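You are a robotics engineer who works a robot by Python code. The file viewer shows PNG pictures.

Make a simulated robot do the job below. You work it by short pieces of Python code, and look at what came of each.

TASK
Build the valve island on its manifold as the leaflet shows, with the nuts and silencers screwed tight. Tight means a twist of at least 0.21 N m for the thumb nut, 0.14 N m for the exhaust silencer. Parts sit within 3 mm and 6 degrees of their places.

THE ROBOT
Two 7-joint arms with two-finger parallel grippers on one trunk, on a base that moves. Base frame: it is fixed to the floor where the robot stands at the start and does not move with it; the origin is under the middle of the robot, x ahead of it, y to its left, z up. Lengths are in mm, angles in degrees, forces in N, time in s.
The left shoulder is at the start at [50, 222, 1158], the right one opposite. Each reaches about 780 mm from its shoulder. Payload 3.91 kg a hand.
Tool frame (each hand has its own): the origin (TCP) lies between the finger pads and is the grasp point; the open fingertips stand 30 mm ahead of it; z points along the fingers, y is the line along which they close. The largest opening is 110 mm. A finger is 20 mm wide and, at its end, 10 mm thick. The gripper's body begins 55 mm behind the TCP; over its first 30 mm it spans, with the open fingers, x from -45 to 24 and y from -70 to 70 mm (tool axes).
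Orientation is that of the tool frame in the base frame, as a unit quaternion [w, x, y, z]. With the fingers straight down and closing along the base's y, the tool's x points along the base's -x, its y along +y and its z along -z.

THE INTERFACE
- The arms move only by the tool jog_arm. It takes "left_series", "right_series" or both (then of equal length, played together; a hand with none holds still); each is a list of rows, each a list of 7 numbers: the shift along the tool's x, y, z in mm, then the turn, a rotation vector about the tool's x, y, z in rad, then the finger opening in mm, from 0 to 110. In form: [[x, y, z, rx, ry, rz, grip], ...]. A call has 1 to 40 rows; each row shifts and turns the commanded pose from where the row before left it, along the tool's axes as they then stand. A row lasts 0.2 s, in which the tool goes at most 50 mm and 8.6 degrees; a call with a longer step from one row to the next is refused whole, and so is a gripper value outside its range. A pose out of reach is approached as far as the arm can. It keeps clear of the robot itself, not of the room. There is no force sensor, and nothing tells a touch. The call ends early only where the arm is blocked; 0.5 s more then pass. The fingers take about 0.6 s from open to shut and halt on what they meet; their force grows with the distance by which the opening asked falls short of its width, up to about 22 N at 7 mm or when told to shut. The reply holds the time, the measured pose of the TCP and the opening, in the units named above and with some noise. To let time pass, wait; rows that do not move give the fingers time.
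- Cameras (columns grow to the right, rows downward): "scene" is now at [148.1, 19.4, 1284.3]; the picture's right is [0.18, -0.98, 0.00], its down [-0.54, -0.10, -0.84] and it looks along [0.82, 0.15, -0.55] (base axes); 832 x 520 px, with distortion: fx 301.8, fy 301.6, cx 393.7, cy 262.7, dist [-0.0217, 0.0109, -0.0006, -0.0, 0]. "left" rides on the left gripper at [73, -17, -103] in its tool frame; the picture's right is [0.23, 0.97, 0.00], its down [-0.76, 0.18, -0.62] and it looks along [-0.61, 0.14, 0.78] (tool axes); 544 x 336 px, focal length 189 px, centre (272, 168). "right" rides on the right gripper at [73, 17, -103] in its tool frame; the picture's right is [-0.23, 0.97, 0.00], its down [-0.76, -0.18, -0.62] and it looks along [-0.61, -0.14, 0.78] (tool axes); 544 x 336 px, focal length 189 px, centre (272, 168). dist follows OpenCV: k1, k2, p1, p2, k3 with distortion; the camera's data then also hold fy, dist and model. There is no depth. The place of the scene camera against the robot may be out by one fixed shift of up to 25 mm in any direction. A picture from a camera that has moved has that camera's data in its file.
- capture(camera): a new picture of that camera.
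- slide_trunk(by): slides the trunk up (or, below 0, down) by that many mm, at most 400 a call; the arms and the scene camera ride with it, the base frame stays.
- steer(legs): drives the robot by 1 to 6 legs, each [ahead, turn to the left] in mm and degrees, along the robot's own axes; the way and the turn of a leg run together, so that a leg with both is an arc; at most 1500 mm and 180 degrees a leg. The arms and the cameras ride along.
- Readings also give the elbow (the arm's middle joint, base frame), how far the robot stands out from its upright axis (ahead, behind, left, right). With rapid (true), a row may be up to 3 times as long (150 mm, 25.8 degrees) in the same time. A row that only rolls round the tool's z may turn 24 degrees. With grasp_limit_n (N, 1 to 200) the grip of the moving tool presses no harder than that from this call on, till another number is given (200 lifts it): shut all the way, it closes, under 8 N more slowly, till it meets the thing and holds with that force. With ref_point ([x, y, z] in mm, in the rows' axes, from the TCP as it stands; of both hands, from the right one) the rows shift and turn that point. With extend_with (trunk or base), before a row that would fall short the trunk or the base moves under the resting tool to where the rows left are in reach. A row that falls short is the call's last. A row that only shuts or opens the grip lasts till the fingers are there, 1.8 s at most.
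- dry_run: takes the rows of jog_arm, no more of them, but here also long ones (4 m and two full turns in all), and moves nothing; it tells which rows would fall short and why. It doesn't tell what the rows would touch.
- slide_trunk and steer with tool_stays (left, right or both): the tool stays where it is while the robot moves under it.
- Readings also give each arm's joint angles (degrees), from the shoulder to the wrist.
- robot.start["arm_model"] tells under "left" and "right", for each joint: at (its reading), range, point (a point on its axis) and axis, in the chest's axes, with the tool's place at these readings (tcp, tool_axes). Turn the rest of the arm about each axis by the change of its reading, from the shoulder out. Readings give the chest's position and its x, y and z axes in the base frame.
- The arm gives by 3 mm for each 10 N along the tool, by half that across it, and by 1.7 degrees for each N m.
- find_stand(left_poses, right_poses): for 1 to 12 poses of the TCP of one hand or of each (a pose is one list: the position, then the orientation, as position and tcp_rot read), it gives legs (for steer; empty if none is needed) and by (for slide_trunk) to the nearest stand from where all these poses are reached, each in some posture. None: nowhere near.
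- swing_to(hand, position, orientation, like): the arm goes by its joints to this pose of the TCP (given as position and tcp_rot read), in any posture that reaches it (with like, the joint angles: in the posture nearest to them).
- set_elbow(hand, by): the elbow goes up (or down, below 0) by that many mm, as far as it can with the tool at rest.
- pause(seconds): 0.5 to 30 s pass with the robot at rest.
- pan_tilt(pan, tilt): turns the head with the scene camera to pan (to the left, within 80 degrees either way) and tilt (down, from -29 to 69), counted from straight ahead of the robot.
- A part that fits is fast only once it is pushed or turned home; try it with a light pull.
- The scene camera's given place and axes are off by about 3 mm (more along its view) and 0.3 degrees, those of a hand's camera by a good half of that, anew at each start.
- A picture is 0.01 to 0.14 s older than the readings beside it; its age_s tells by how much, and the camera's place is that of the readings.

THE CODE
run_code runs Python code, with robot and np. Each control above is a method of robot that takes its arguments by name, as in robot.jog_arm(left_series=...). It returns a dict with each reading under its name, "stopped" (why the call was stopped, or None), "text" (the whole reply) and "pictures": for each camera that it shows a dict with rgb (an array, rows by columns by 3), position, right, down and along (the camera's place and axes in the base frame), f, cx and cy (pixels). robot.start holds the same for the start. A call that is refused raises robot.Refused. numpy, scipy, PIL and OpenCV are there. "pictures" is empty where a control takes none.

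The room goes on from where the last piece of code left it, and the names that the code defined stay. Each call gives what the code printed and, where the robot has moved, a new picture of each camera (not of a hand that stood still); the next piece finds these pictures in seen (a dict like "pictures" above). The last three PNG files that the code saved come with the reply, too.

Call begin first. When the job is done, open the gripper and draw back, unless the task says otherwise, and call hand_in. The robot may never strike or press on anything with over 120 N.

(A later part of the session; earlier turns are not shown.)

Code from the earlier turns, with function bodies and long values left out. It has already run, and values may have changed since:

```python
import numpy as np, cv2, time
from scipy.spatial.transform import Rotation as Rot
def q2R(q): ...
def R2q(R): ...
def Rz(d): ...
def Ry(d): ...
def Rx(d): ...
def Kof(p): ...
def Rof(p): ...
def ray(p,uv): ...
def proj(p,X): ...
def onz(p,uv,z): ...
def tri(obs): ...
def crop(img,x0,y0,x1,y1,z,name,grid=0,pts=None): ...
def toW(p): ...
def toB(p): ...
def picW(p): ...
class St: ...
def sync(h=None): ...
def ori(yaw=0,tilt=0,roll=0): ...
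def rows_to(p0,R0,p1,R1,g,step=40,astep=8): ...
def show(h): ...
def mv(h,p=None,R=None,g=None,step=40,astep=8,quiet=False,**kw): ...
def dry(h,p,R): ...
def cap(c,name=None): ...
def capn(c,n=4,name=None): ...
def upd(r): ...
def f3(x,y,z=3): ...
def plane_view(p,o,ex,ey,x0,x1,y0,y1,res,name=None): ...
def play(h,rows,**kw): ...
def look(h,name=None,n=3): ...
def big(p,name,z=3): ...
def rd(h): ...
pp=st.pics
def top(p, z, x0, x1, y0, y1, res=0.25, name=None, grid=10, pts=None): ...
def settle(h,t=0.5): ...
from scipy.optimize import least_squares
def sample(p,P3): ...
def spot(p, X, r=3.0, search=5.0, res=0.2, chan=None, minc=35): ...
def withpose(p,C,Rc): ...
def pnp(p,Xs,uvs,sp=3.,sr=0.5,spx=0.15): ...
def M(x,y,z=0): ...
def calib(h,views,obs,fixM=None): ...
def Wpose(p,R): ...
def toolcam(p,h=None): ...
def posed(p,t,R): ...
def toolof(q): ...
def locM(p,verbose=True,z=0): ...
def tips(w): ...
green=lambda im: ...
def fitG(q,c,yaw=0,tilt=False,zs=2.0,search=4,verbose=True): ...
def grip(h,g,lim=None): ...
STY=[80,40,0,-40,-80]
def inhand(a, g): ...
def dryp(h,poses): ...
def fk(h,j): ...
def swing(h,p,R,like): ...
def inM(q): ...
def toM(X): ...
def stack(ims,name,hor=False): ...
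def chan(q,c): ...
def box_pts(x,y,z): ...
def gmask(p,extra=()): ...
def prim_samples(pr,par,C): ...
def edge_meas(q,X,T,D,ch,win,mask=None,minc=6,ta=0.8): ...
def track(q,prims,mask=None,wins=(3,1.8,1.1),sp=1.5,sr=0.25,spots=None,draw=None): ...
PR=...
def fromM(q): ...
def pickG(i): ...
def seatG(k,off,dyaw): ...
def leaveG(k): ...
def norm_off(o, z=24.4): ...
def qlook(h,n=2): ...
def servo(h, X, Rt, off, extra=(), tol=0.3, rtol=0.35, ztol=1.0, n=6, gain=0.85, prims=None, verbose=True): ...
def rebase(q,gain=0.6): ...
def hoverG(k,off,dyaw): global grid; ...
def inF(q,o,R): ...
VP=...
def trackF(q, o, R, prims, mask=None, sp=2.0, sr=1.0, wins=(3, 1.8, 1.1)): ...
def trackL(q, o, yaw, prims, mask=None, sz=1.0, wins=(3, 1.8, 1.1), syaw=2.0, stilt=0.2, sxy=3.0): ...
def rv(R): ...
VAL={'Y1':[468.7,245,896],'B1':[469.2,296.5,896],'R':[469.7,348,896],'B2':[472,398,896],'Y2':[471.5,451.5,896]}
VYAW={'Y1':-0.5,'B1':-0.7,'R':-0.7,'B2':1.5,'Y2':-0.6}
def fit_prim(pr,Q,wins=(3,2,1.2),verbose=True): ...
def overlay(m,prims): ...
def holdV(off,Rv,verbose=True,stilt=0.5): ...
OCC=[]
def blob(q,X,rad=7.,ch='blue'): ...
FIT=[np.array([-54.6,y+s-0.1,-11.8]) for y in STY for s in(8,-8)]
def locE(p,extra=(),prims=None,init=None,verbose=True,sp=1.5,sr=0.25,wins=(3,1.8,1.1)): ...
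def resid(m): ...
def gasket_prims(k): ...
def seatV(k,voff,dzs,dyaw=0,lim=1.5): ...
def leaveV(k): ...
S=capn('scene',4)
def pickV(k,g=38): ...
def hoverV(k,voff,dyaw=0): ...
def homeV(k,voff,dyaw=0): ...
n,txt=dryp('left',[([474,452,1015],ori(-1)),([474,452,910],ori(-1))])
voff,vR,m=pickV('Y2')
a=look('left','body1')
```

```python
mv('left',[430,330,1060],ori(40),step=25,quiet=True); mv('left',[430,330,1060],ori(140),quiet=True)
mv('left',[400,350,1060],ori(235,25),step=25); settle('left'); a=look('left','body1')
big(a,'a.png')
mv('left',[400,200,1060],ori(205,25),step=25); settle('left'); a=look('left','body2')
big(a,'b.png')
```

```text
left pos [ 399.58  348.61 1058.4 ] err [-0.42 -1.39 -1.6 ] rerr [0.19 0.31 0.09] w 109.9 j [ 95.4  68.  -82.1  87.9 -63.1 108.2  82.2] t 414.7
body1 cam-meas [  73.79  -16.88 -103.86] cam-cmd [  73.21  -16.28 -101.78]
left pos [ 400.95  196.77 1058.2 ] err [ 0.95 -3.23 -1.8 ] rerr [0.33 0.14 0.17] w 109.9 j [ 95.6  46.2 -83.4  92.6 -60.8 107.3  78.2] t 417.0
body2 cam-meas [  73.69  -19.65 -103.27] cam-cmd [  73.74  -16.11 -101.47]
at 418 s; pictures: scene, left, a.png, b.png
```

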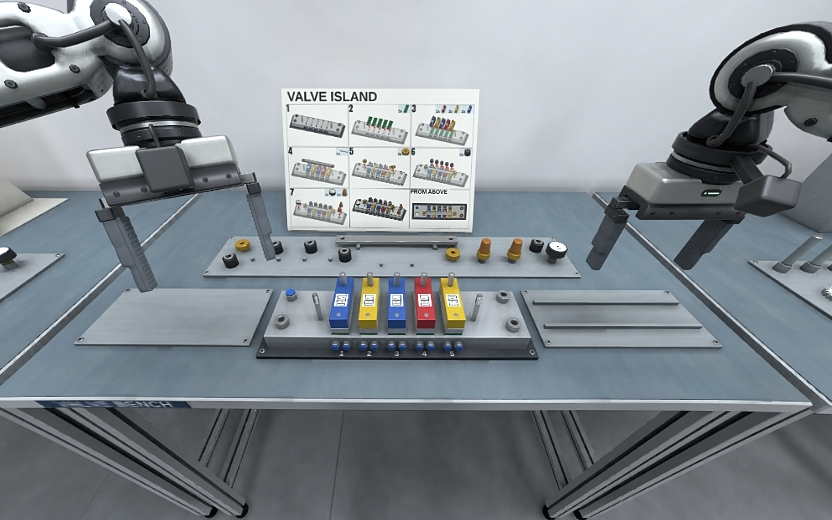

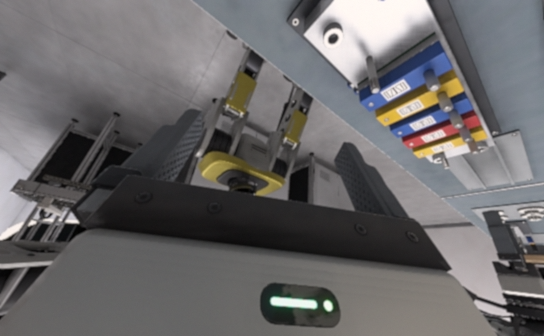

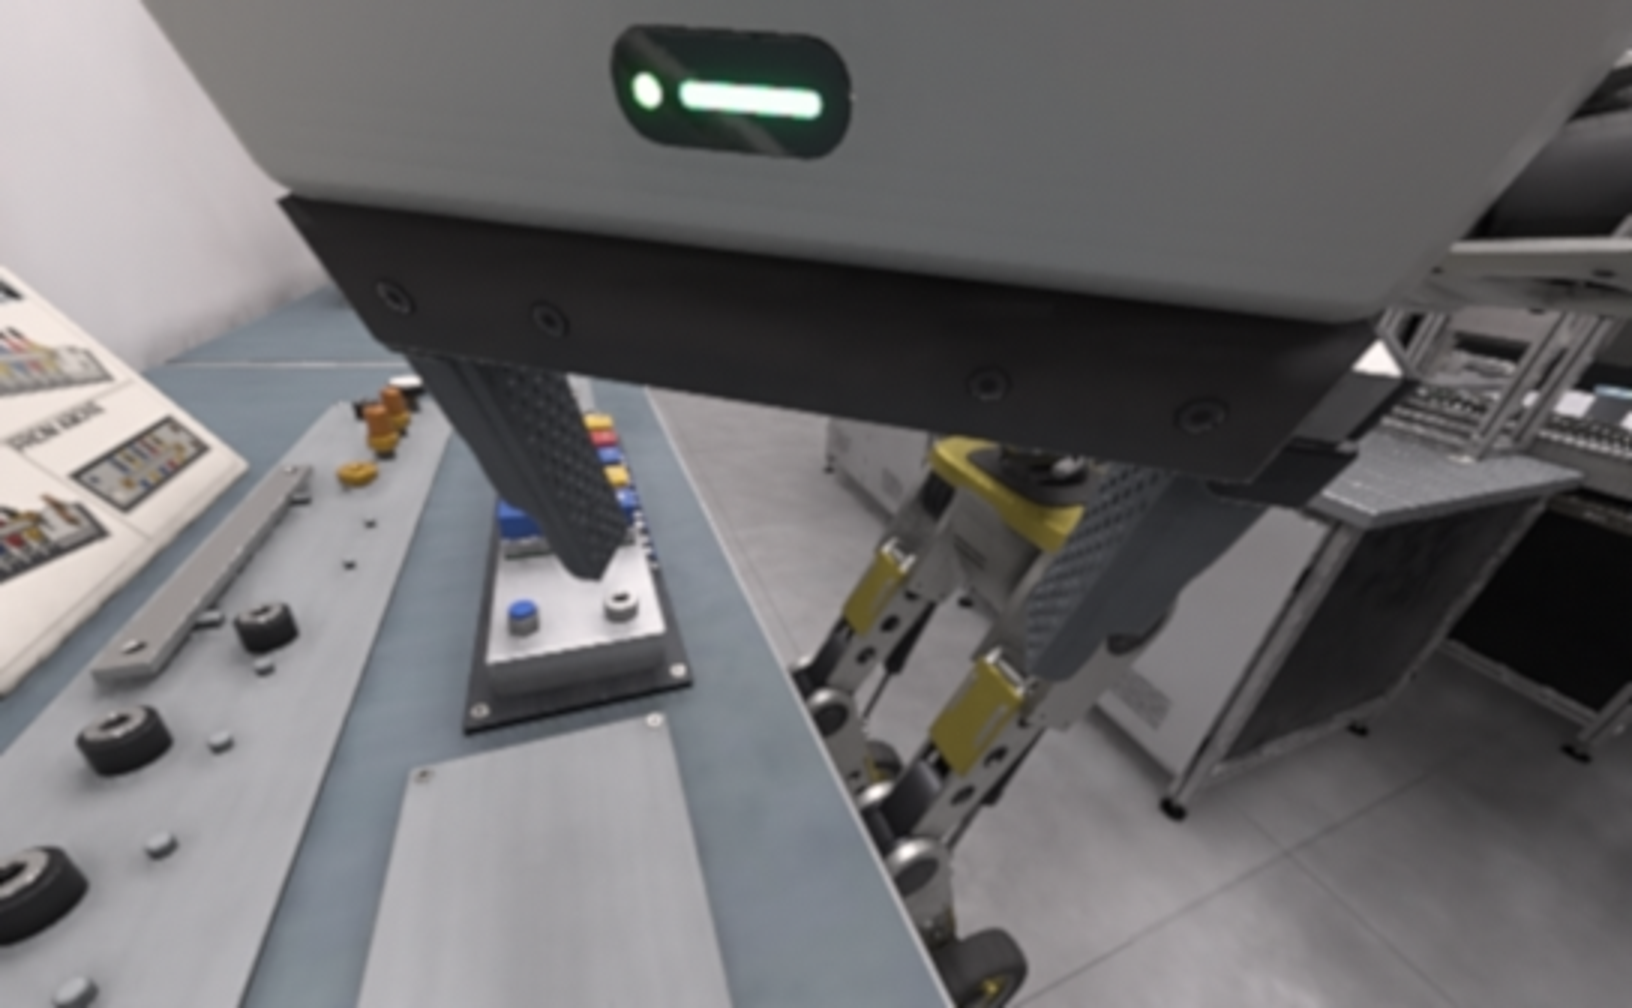

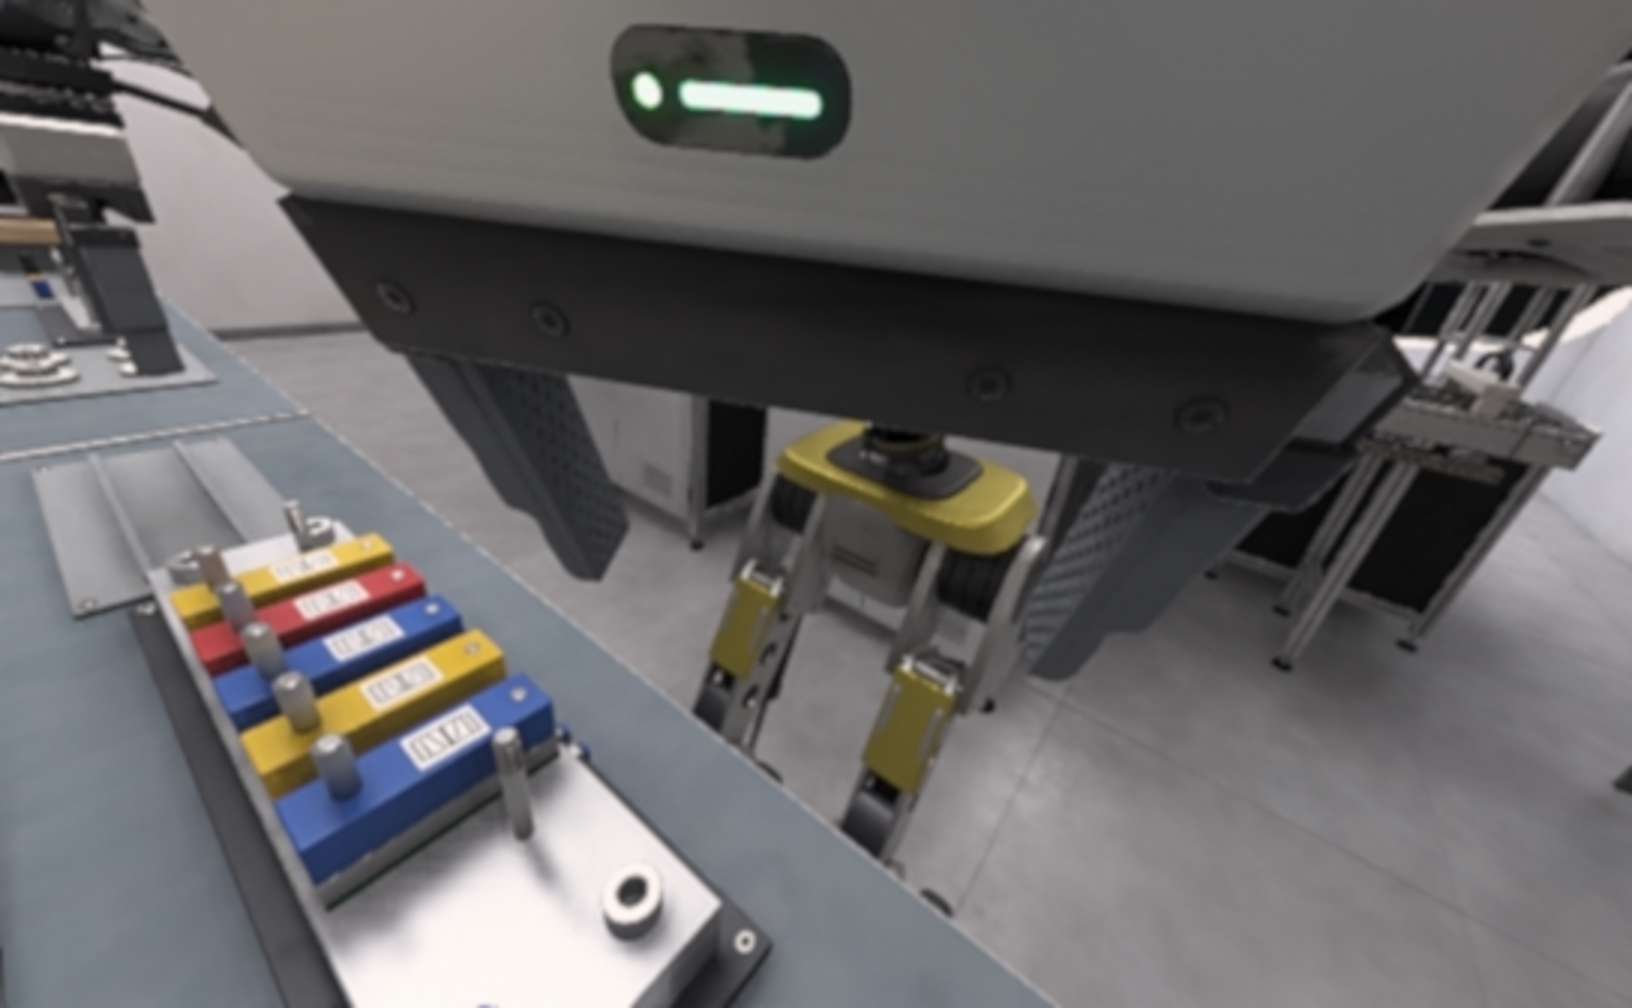

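```python
mv('left',[420,300,1060],ori(140),step=25,quiet=True); mv('left',[400,300,1060],ori(60),quiet=True); mv('left',[380,280,1060],ori(0),quiet=True)
mv('right',[380,-280,1060],ori(0),quiet=True)
r=upd(robot.steer(legs=[[125,0]])); print(r['text']); settle('left',1); sync()
r=upd(robot.pan_tilt(pan=0,tilt=48))
```

```text
t: 426.8
left_position: [640.8, 379.5, 1057.8]
left_tcp_rot: [-0.003, -0.148, 0.989, -0.001]
left_grip_width: 109.9
left_joint angles: [98.2, 64.7, -80.9, 114.5, -79.5, 103.5, -128.8]
left_elbow: [400.2, 519.8, 1178.7]
right_position: [806.0, -156.9, 1059.9]
right_tcp_rot: [0.001, -0.148, 0.989, -0.001]
right_grip_width: 109.5
right_joint angles: [93.1, 64.9, -74.6, 114.4, -81.2, 106.0, -129.0]
right_elbow: [682.0, -402.8, 1166.4]
trunk travel left (down, up): [-396.0, 86.0]
robot x, y, heading: [354.5, 3.2, 16.9]
stands out: [432.0, 293.0, 548.0, 550.0]
chest position: [356.4, 2.2, 1153.9]
chest axes: [[0.9559, 0.2937, -0.0005], [-0.2937, 0.9559, 0.0], [0.0005, 0.0001, 1.0]]
head pan, tilt: [0.1, 39.9]
at 429 s; pictures: scene, right, left
```

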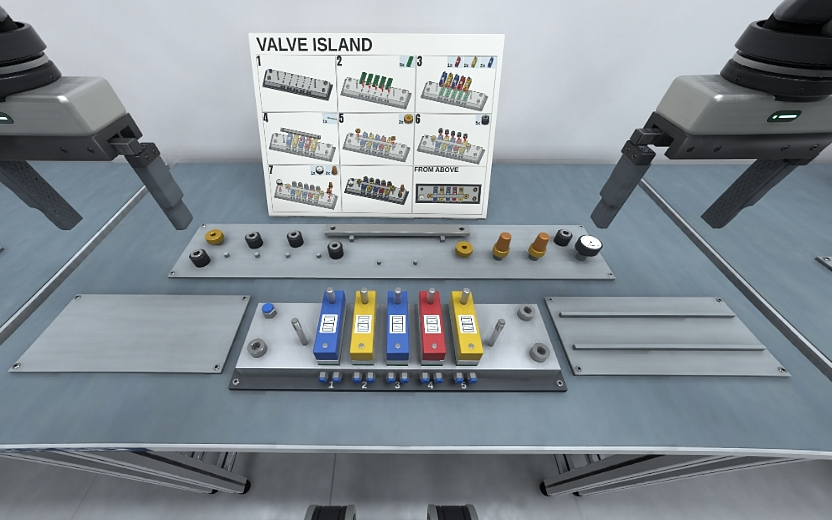

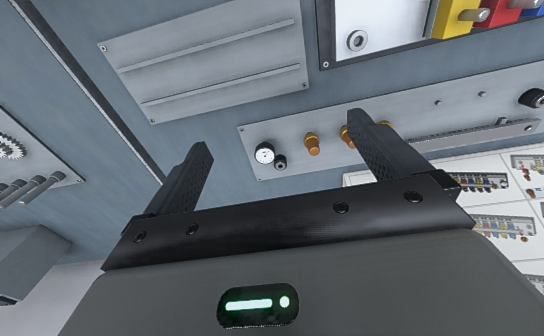

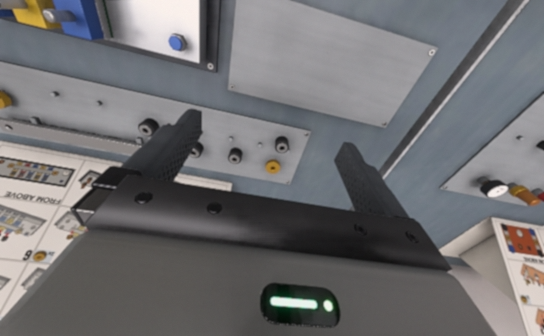

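```python
h='right'
mv(h,[455,-20,1030],ori(),step=30); settle(h); a=look(h,'n0'); q=locE(a,wins=(5,2.5,1.2),sp=3); resid(q['M'])
crop(q['M'],0,0,544,220,2.8,'a.png',20,q['M']['res'][2])
```

```text
right pos [ 454.01  -18.24 1030.2 ] err [-0.99  1.76  0.2 ] rerr [-0.36 -0.06 -0.09] w 109.5 j [ 92.2  19.9 -80.8 114.3 -84.   98.5 -84.8] t 431.1
n0 cam-meas [  70.67   15.91 -103.17] cam-cmd [  71.84   17.67 -103.5 ]
locE n 312 10 mad 0.16 sd [0.19 0.12 0.09] true [ 454.6   -19.36 1029.98] -cmd [-0.4   0.64 -0.02] [-0.15  0.04 -0.05]
{'front': (65, -0.16), 'back': (9, -0.19), 'endL': (19, 0.03), 'endR': (22, 0.07), 'baseF': (56, 0.09), 'cap': (16, 0.15), 'gaugeH': (13, -0.13), 'exF': (14, 0.09), 'exB': (14, -0.03), 'studL': (14, 0.0), 'studR': (14, 0.03), 'bossG': (10, 0.2), 'bossF': (10, 0.08), 'bossB': (6, -0.15), 'scr-1-1': (10, 0.06), 'spot': (20, 0.01)}
at 432 s; pictures: scene, right, a.png
```

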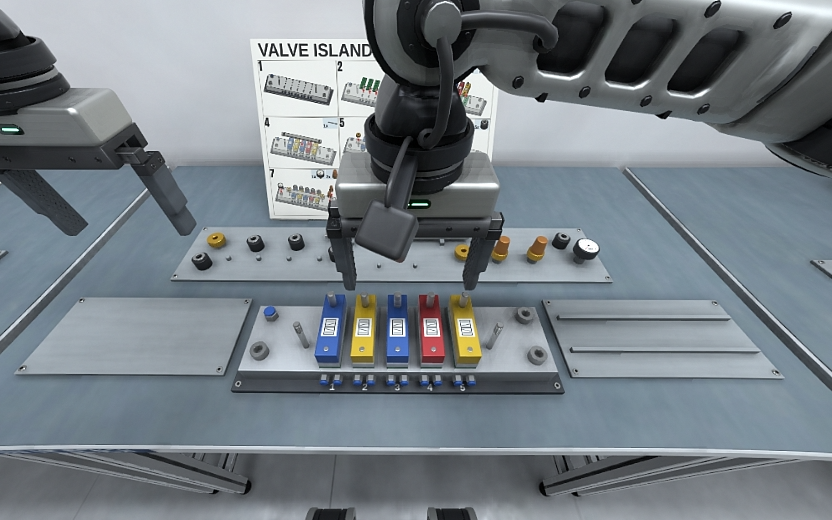

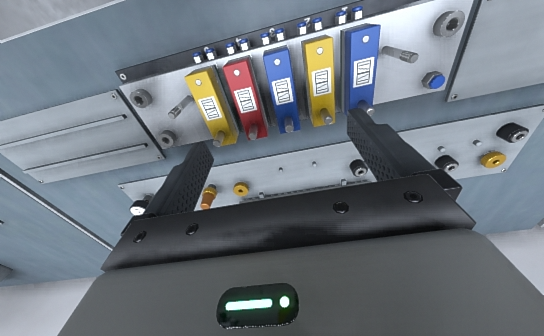

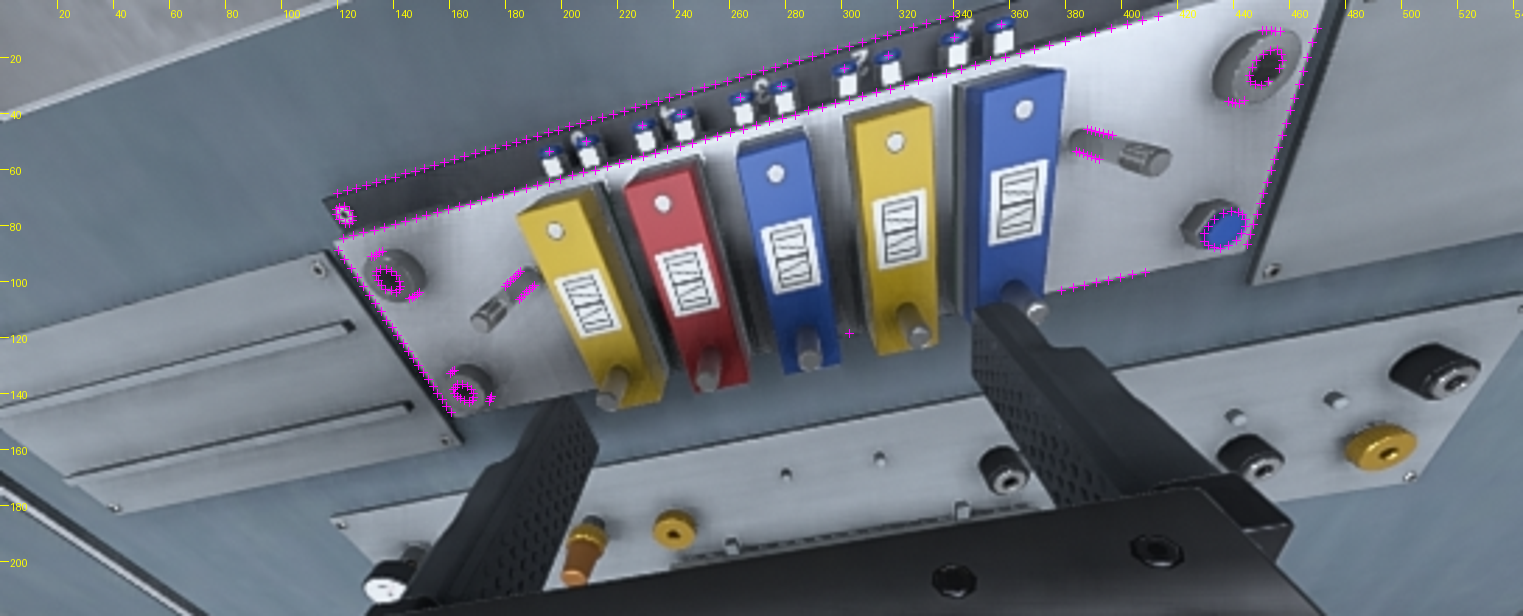

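```python
rebase(q)
NV={'n0':q}
for nm,pos,yaw in [('n1',(470,-80,1005),0),('n2',(470,50,1005),0),('n3',(440,-8,1005),-180)]:
    if yaw: mv(h,pos,ori(yaw/2),step=30,quiet=True)
    mv(h,pos,ori(yaw),step=30,quiet=True); settle(h); a=look(h,nm); NV[nm]=locE(a)
mv(h,[560,-10,1005],ori(-90),step=30,quiet=True)
for nm,pos in [('t3',(640,60,985)),('t4',(640,-60,985)),('t5',(620,-200,985)),('t6',(620,-300,985))]:
    mv(h,pos,ori(),step=30); settle(h); a=look(h,nm)
big(pp['t3'],'a.png');big(pp['t4'],'b.png');big(pp['t6'],'c.png')
```

```text
n1 cam-meas [  71.12   17.51 -103.07] cam-cmd [  70.21   17.48 -102.6 ]
locE n 187 3 mad 0.19 sd [0.2  0.18 0.15] true [ 470.43  -80.48 1004.78] -cmd [ 0.43 -0.48 -0.22] [-0.05  0.01 -0.  ]
n2 cam-meas [  71.74   18.2  -103.53] cam-cmd [  72.19   18.49 -101.9 ]
locE n 292 7 mad 0.21 sd [0.17 0.09 0.11] true [ 470.29   50.05 1004.09] -cmd [ 0.29  0.05 -0.91] [-0.2   0.03 -0.05]
n3 cam-meas [  72.55   16.15 -103.6 ] cam-cmd [  74.31   15.81 -102.6 ]
locE n 254 0 mad 0.25 sd [0.2  0.2  0.09] true [ 440.31   -8.08 1004.11] -cmd [ 0.31 -0.08 -0.89] [ 0.05 -0.07 -0.13]
right pos [640.45  61.12 984.3 ] err [ 0.45  1.12 -0.7 ] rerr [ 0.1  -0.13  0.25] w 109.5 j [  90.5   -5.8  -86.3   51.4  -91.9   93.  -123. ] t 446.5
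t3 cam-meas [  71.44   17.02 -102.19] cam-cmd [  71.42   17.76 -101.4 ]
right pos [640.43 -59.02 984.2 ] err [ 0.43  0.98 -0.8 ] rerr [ 0.08 -0.24  0.02] w 109.5 j [  89.9   17.   -86.    73.5  -91.4   93.5 -123.5] t 448.2
t4 cam-meas [  72.91   17.02 -103.25] cam-cmd [  72.87   17.74 -102.2 ]
right pos [ 620.53 -200.38  983.7 ] err [ 0.53 -0.38 -1.3 ] rerr [ 0.08 -0.24  0.02] w 109.5 j [  88.9   40.8  -84.9   88.7  -91.    94.  -132.1] t 450.1
t5 cam-meas [  72.65   18.2  -103.05] cam-cmd [  72.31   17.91 -101.7 ]
right pos [ 621.18 -298.46  983.9 ] err [ 1.18  1.54 -1.1 ] rerr [ 0.1  -0.13  0.02] w 109.5 j [  89.    52.6  -85.5   86.6  -90.8   93.4 -145.9] t 451.8
t6 cam-meas [  72.66   16.11 -103.65] cam-cmd [  71.77   18.09 -102.2 ]
at 452 s; pictures: scene, right, a.png, b.png, c.png
```

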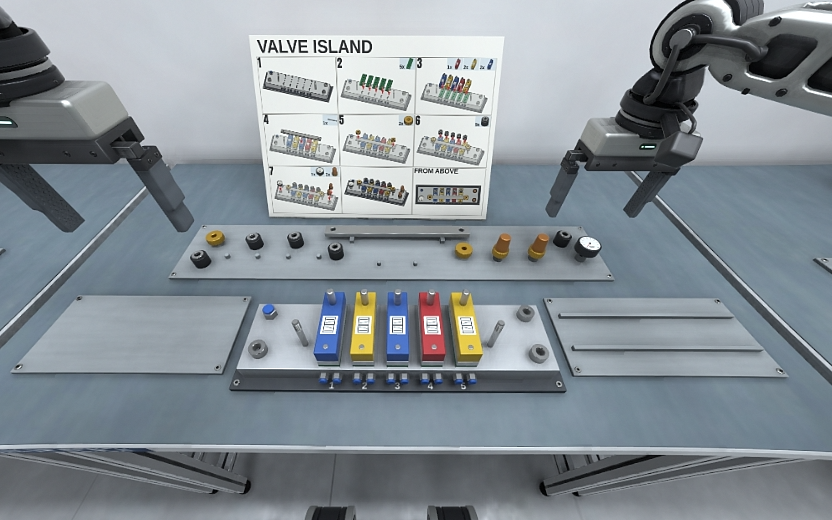

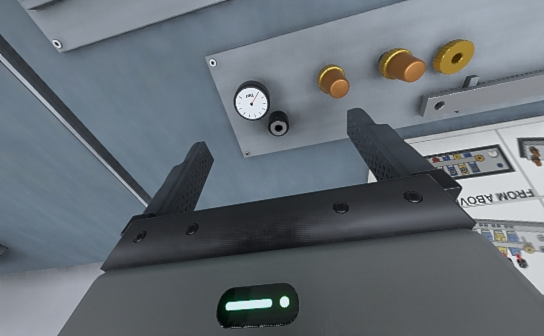

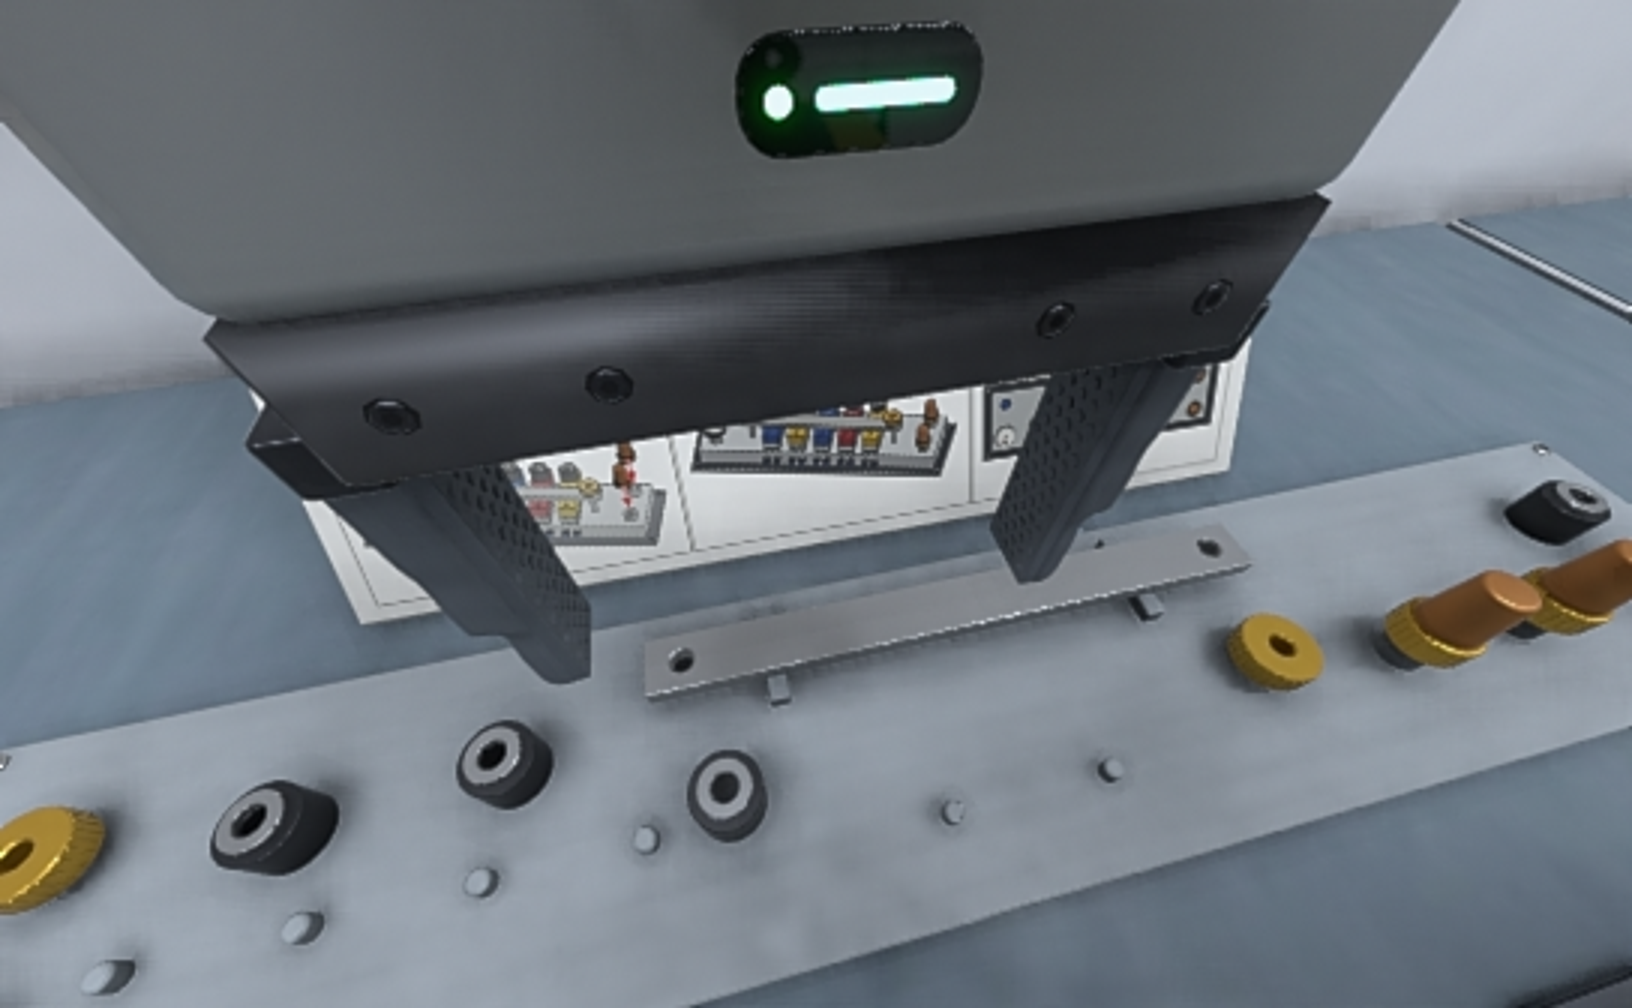

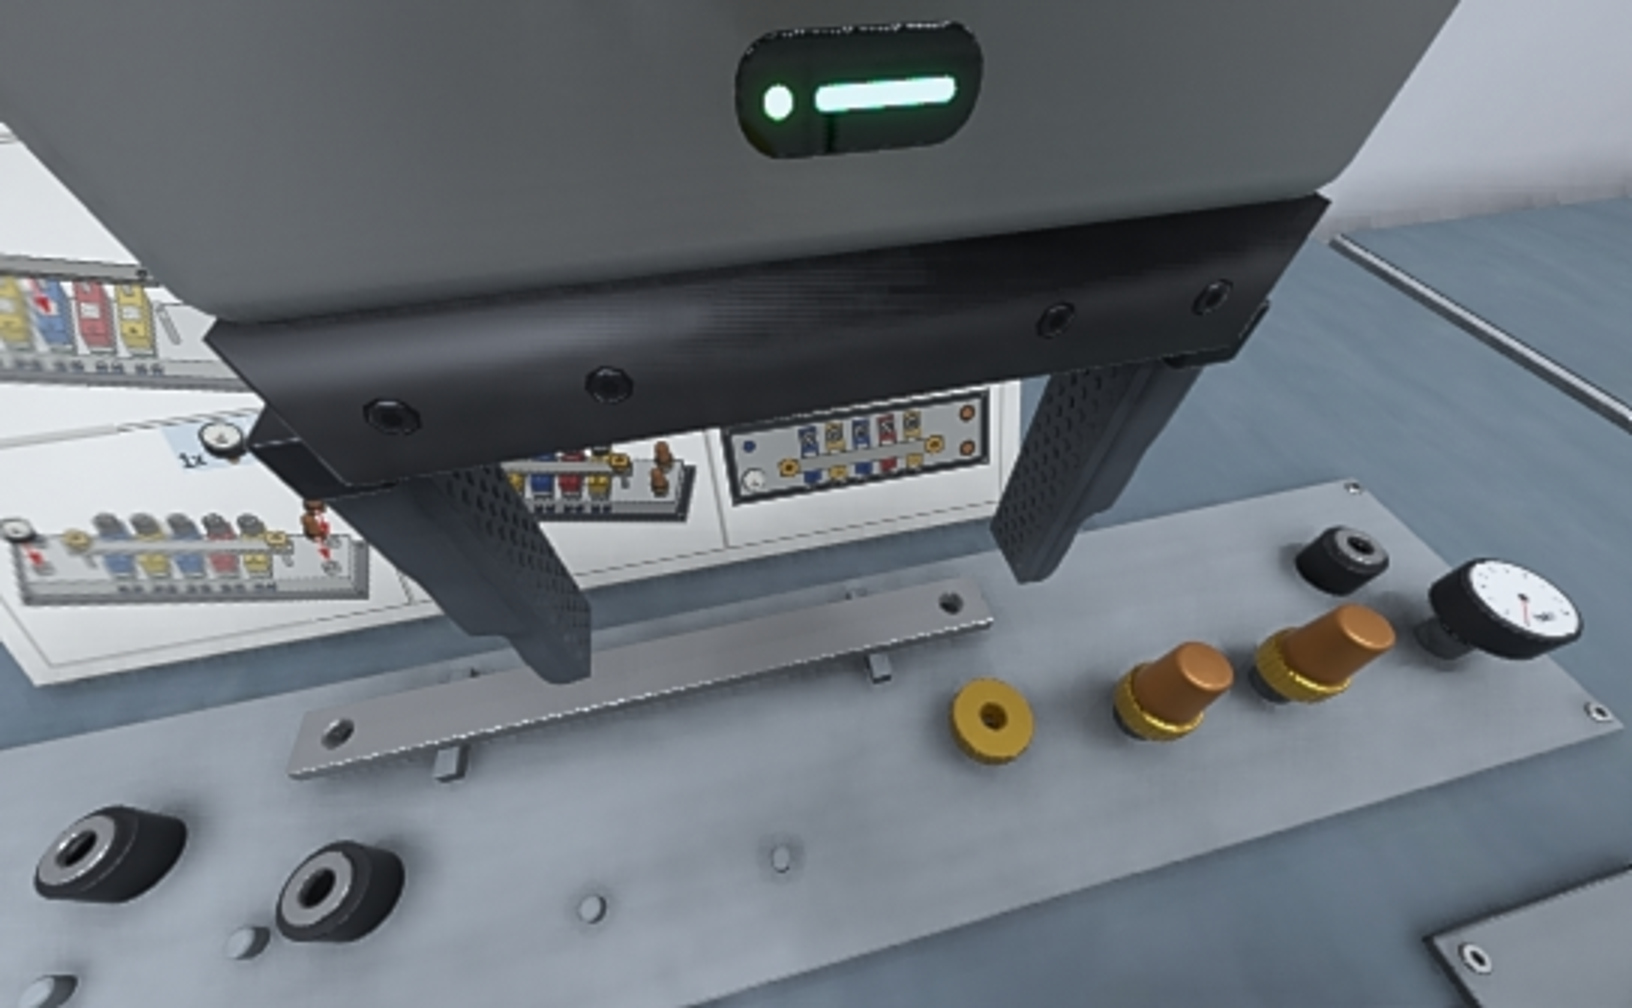

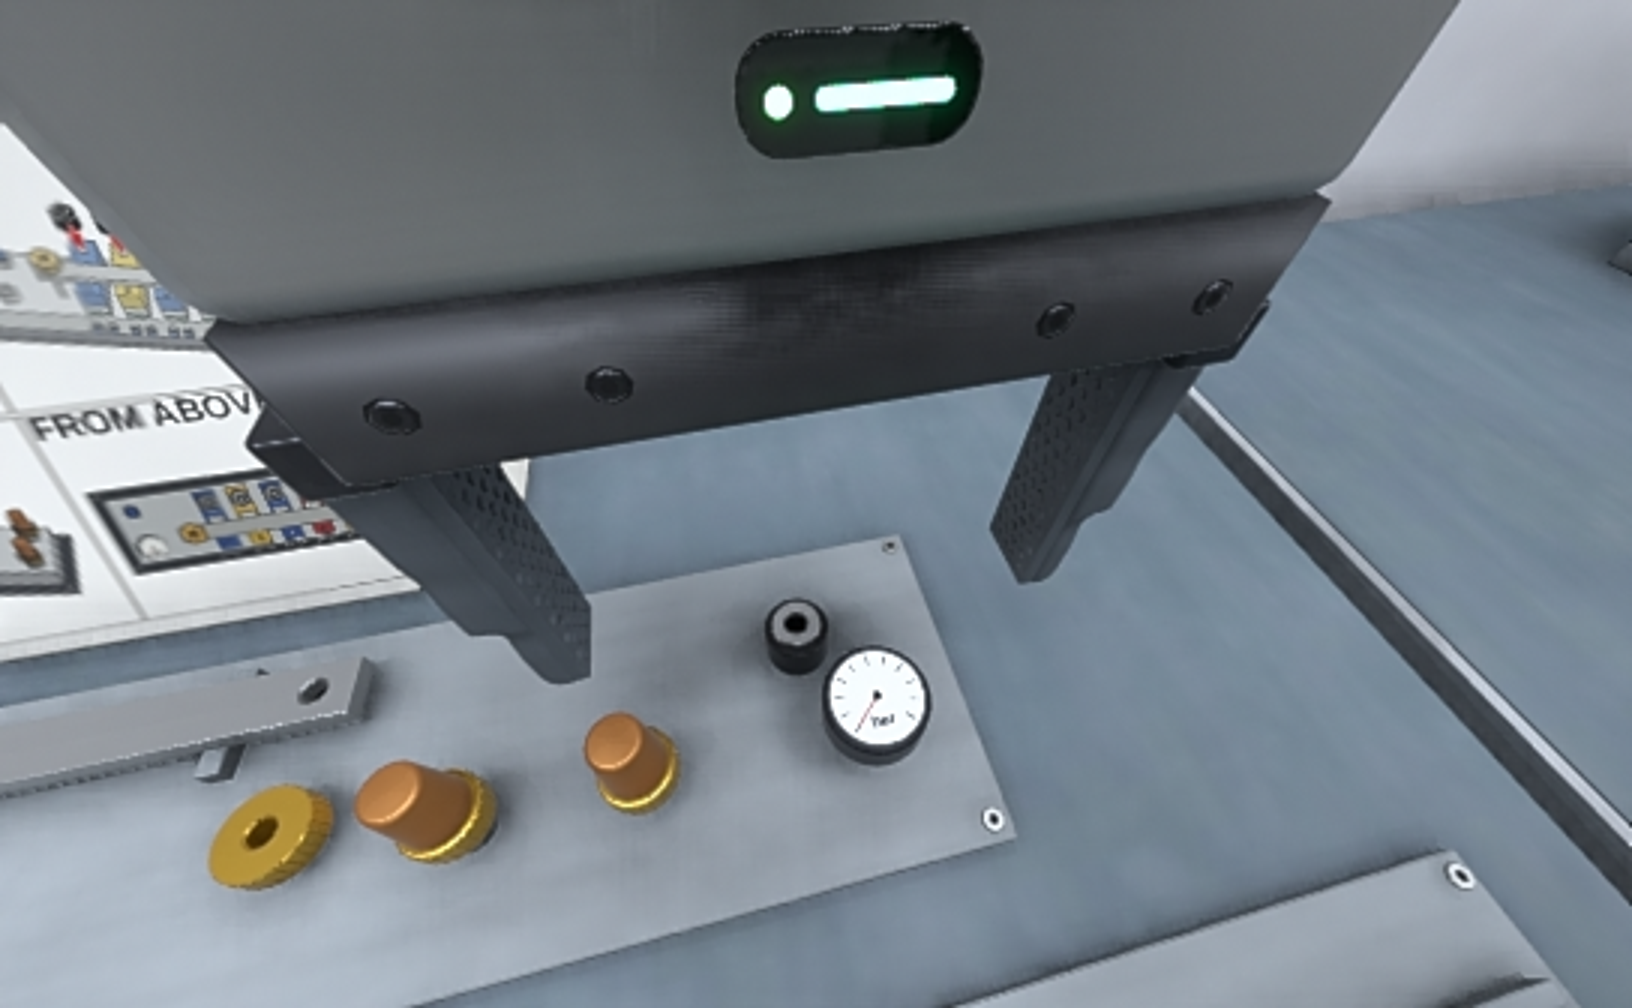

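```python
def avgpose(p):
    Rm=Rot.from_matrix([p['R'],p['cmd'][1]]).mean().as_matrix(); return posed(p,(p['tcp']+p['cmd'][0])/2,Rm)
TV={k:avgpose(pp[k]) for k in('t1','t2','t3','t4','t5','t6')}
T3={}
for n,obs_ in dict(barL=[('t3',(680,659)),('t4',(338,732)),('t2',(240,672))],barR=[('t3',(1210,547)),('t4',(951,601)),('t6',(313,689))],
  nutR=[('t3',(1282,646)),('t4',(992,715)),('t6',(260,831))],sil1=[('t3',(1513,593)),('t4',(1205,668)),('t6',(389,793))],sil2=[('t4',(1366,630)),('t6',(613,740)),('t1',(1197,537))],
  coil5=[('t3',(1582,497)),('t4',(1359,547)),('t6',(795,623))],gauge=[('t4',(1525,596)),('t6',(877,694))],coil4=[('t3',(724,788)),('t4',(317,888))],coil3=[('t3',(491,755)),('t4',(78,848)),('t1',(411,671))],
  coil2=[('t3',(250,821)),('t1',(251,712))],nutL=[('t3',(12,857)),('t1',(98,731))],scr=[('t4',(1597,711)),('t6',(993,819))],peg=[('t3',(953,811)),('t4',(592,908))]).items():
    X,e=tri([(TV[k],f3(*uv)) for k,uv in obs_]); T3[n]=X; print(n,X,e)
for k in range(5):
    print(k,[ (lambda o:(o[0]-[0,STY[k],0]).round(2).tolist()+[round(rv(o[1])[2],2)])(trackL(NV[v]['M'],[0,STY[k],34.4],0,VP,gmask(pp[v]),sz=1,stilt=0.3)) for v in NV])
stack([top(TV['t3'],880,630,700,-150,130,0.19,True),top(TV['t4'],880,630,700,-150,130,0.19,True)],'a.png');
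```

```text
barL [666.73 105.4  880.85] [0.53 0.46 0.38]
barR [ 663.8  -123.35  883.07] [0.76 0.15 0.78]
nutR [ 617.89 -120.43  882.53] [1.18 0.26 1.19]
sil1 [ 607.65 -178.47  916.58] [1.33 0.1  1.71]
sil2 [ 607.49 -238.15  916.85] [1.1  1.57 0.26]
coil5 [ 645.59 -298.89  888.4 ] [0.74 0.37 1.  ]
gauge [ 607.33 -318.07  905.04] [0.45 0.48]
coil4 [616.63  94.86 885.97] [0.52 0.61]
coil3 [645.19 169.84 884.87] [0.38 0.55 0.22]
coil2 [643.07 244.13 881.54] [0.29 0.18]
nutL [646.75 305.24 887.8 ] [0.03 0.02]
scr [ 569.48 -350.78  868.1 ] [0.17 0.17]
peg [595.1   21.13 869.48] [0.4  0.46]
0 [[0.31, 0.94, 32.38, np.float64(-0.34)], [0.45, 1.19, 33.71, np.float64(-0.3)], [0.18, 0.42, 33.66, np.float64(0.08)], [-0.7, 0.19, 33.41, np.float64(-0.73)]]
1 [[-0.16, 0.38, 33.81, np.float64(-0.23)], [0.12, 0.68, 33.96, np.float64(-0.37)], [-0.23, 0.39, 33.89, np.float64(0.3)], [-0.67, 0.02, 33.56, np.float64(0.35)]]
2 [[0.08, 0.52, 33.81, np.float64(0.05)], [0.18, 1.3, 31.9, np.float64(-0.01)], [0.1, 0.56, 34.17, np.float64(0.33)], [-0.52, -0.09, 33.53, np.float64(-0.04)]]
3 [[0.19, 0.29, 33.49, np.float64(0.25)], [0.16, 0.31, 33.59, np.float64(-0.11)], [0.21, 0.07, 33.4, np.float64(0.6)], [-0.41, -0.3, 33.73, np.float64(-0.28)]]
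4 [[-0.03, -0.26, 33.68, np.float64(0.54)], [-0.08, -0.49, 33.39, np.float64(0.09)], [0.01, -0.23, 33.79, np.float64(0.94)], [-0.97, -1.23, 32.96, np.float64(-0.17)]]
at 452 s; pictures: a.png
```

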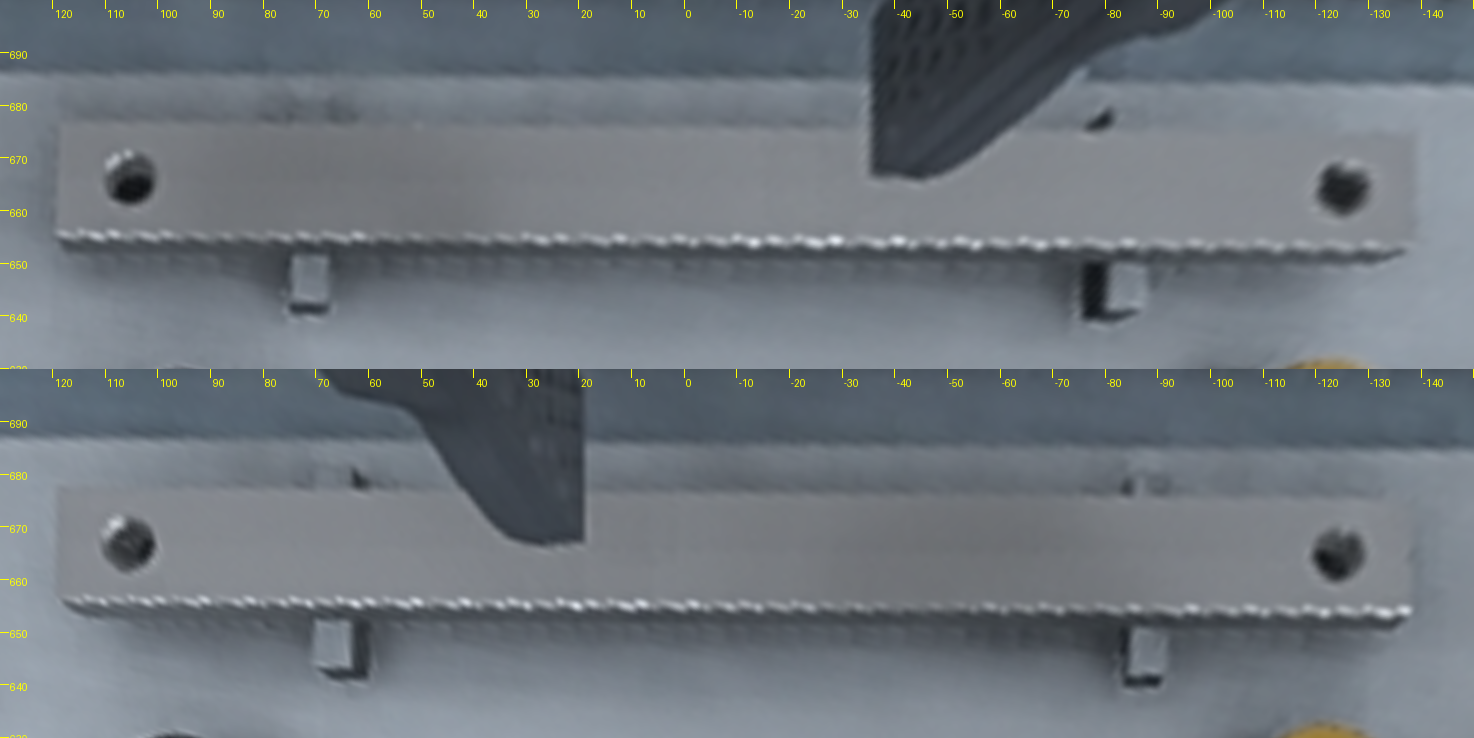

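```python
S=capn('scene',4); Sm=inM(S)
pts3=[(-52,197,-26),(-52,-197,-26),(28,168,15),(-24,168,12),(-28,-168,12),(28,-168,12)]
uvs=[(236.5,383),(559.5,385),(268,309.5),(256.5,347.5),(538.5,351.5),(525.5,312)]
f=lambda d:(proj(withpose(Sm,Sm['position']+d,Rof(Sm)),pts3)-uvs).ravel()
s_=least_squares(f,np.zeros(3)); SSH=s_.x; print(SSH,s_.fun)
def locS(S=None,verbose=True,occ=(),prims=None):
    S=S or capn('scene',4); m=inM(S); m=withpose(m,m['position']+SSH,Rof(m)); m['_ch']={}
    mo=np.zeros(S['rgb'].shape[:2],np.uint8)
    for b in list(OCC)+list(occ): cv2.fillConvexPoly(mo,cv2.convexHull(np.round(proj(m,b)).astype(np.int32)),1)
    mask=cv2.dilate(mo,np.ones((3,3),np.uint8))>0; m['mask']=mask
    prims=prims or [p for p in PR if p['name'] not in('baseF',)]
    m1=track(m,prims,mask,sp=2.5,sr=0.3,wins=(3,2)); sp_=[]
    for X in FIT:
        u=blob(m1,X+[0,0,-0.2]); 
    m=track(m,prims,mask,sp=2.5,sr=0.3,wins=(3,1.8,1.1))
    if verbose: print('locS n',m['n'],'mad %.2f'%m['rms'],m['dx'],m['sd']); resid(m)
    return m
m=locS(S); crop(m,215,270,585,400,4,'a.png',20,m['res'][2])
for k in range(5):
    o,R,mm=trackL(m,[0,STY[k],33.7],0,VP,None,sz=0.2,stilt=0.1); print(o-[0,STY[k],0],rv(R)[2].round(2))
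```

```text
[  3.57  -5.78 -15.01] [-0.07 -1.35 -1.55  0.61  0.09 -0.81 -0.14 -0.77  0.97  1.61  0.76  0.65]
locS n 272 mad 0.12 [-0.03  1.47 -1.79 -0.08  0.11 -0.41] [0.53 0.39 0.27 0.06 0.12 0.04]
{'front': (74, -0.0), 'back': (19, 0.02), 'endL': (22, 0.05), 'endR': (22, -0.02), 'cap': (16, 0.02), 'gaugeH': (13, -0.08), 'exF': (14, -0.08), 'exB': (14, 0.06), 'studL': (14, 0.07), 'studR': (14, 0.01), 'bossG': (10, -0.08), 'bossF': (10, -0.13), 'bossB': (10, 0.09), 'scr-1-1': (10, 0.07), 'scr-11': (10, -0.08)}
[ 0.27  0.37 33.7 ] 0.12
[-0.03  0.3  33.67] -0.04
[ 0.46  0.44 33.69] 0.26
[ 0.4   0.33 33.65] 0.36
[ 0.16 -0.29 33.69] 0.35
at 452 s; pictures: a.png
```

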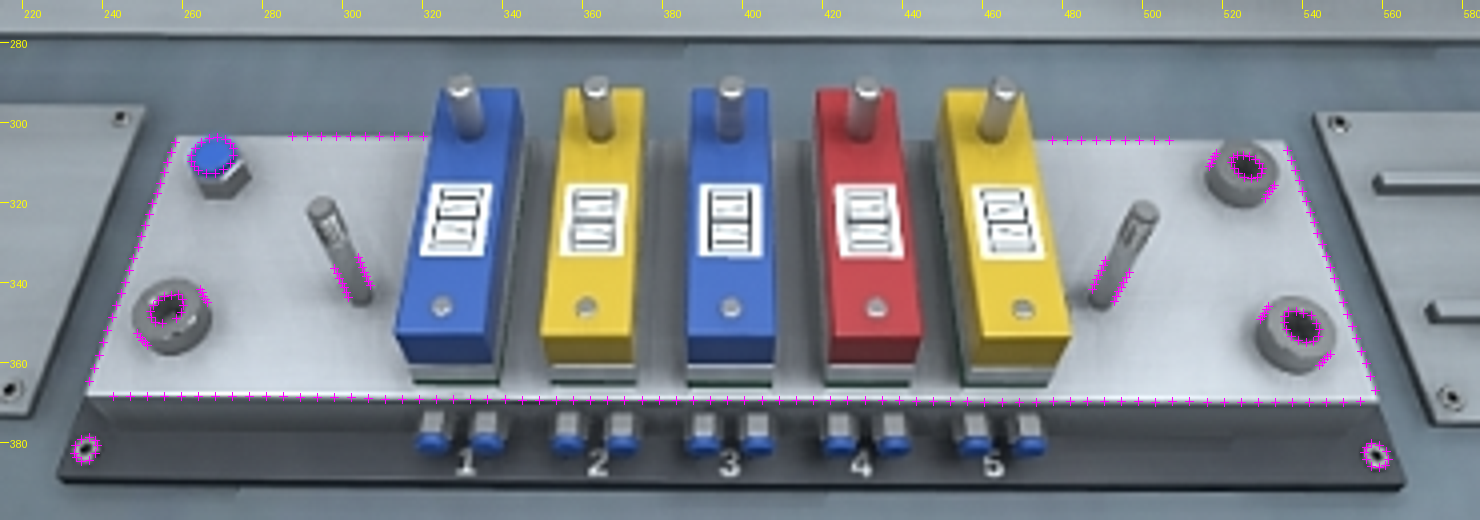

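```python
def zon(m,xy,uv):
    zs=np.arange(-40,120,0.05); P_=proj(m,np.c_[np.full_like(zs,xy[0]),np.full_like(zs,xy[1]),zs]); d=np.linalg.norm(P_-uv,axis=1); return zs[d.argmin()].round(2),d.min().round(2)
def c4(x,y,x0=215,y0=270,z=4): return ((x+.5)/z-.5+x0,(y+.5)/z-.5+y0)
print('stud',zon(m,(-14,114),c4(321,207)),zon(m,(-14,-114),c4(1145,211)),'stem',zon(m,(25.3,0.4),c4(731,84)),zon(m,(25.2,80.4),c4(460,84)))
SSH=SSH+m['dx'][:3]
h='right'
mv(h,[640,0,990],ori(-45),g=50,step=30,quiet=True)
mv(h,[665.5,45,935],ori(-90.5),step=20); settle(h); a=look(h,'b1')
top(avgpose(a),881.6,640,695,-60,130,0.13,'a.png',pts=[(666.5,104.6)])
```

```text
stud (np.float64(53.0), np.float64(0.24)) (np.float64(53.25), np.float64(0.13)) stem (np.float64(58.3), np.float64(0.05)) (np.float64(57.6), np.float64(0.16))
right pos [666.72  45.46 933.  ] err [ 1.22  0.46 -2.  ] rerr [-0.28 -0.2  -0.08] w 49.5 j [ 85.2  -7.7 -87.8  42.1 -95.6  88.5 -39.6] t 456.5
b1 cam-meas [  72.33   17.54 -103.38] cam-cmd [  73.15   18.16 -101.  ]
at 457 s; pictures: scene, right, a.png
```

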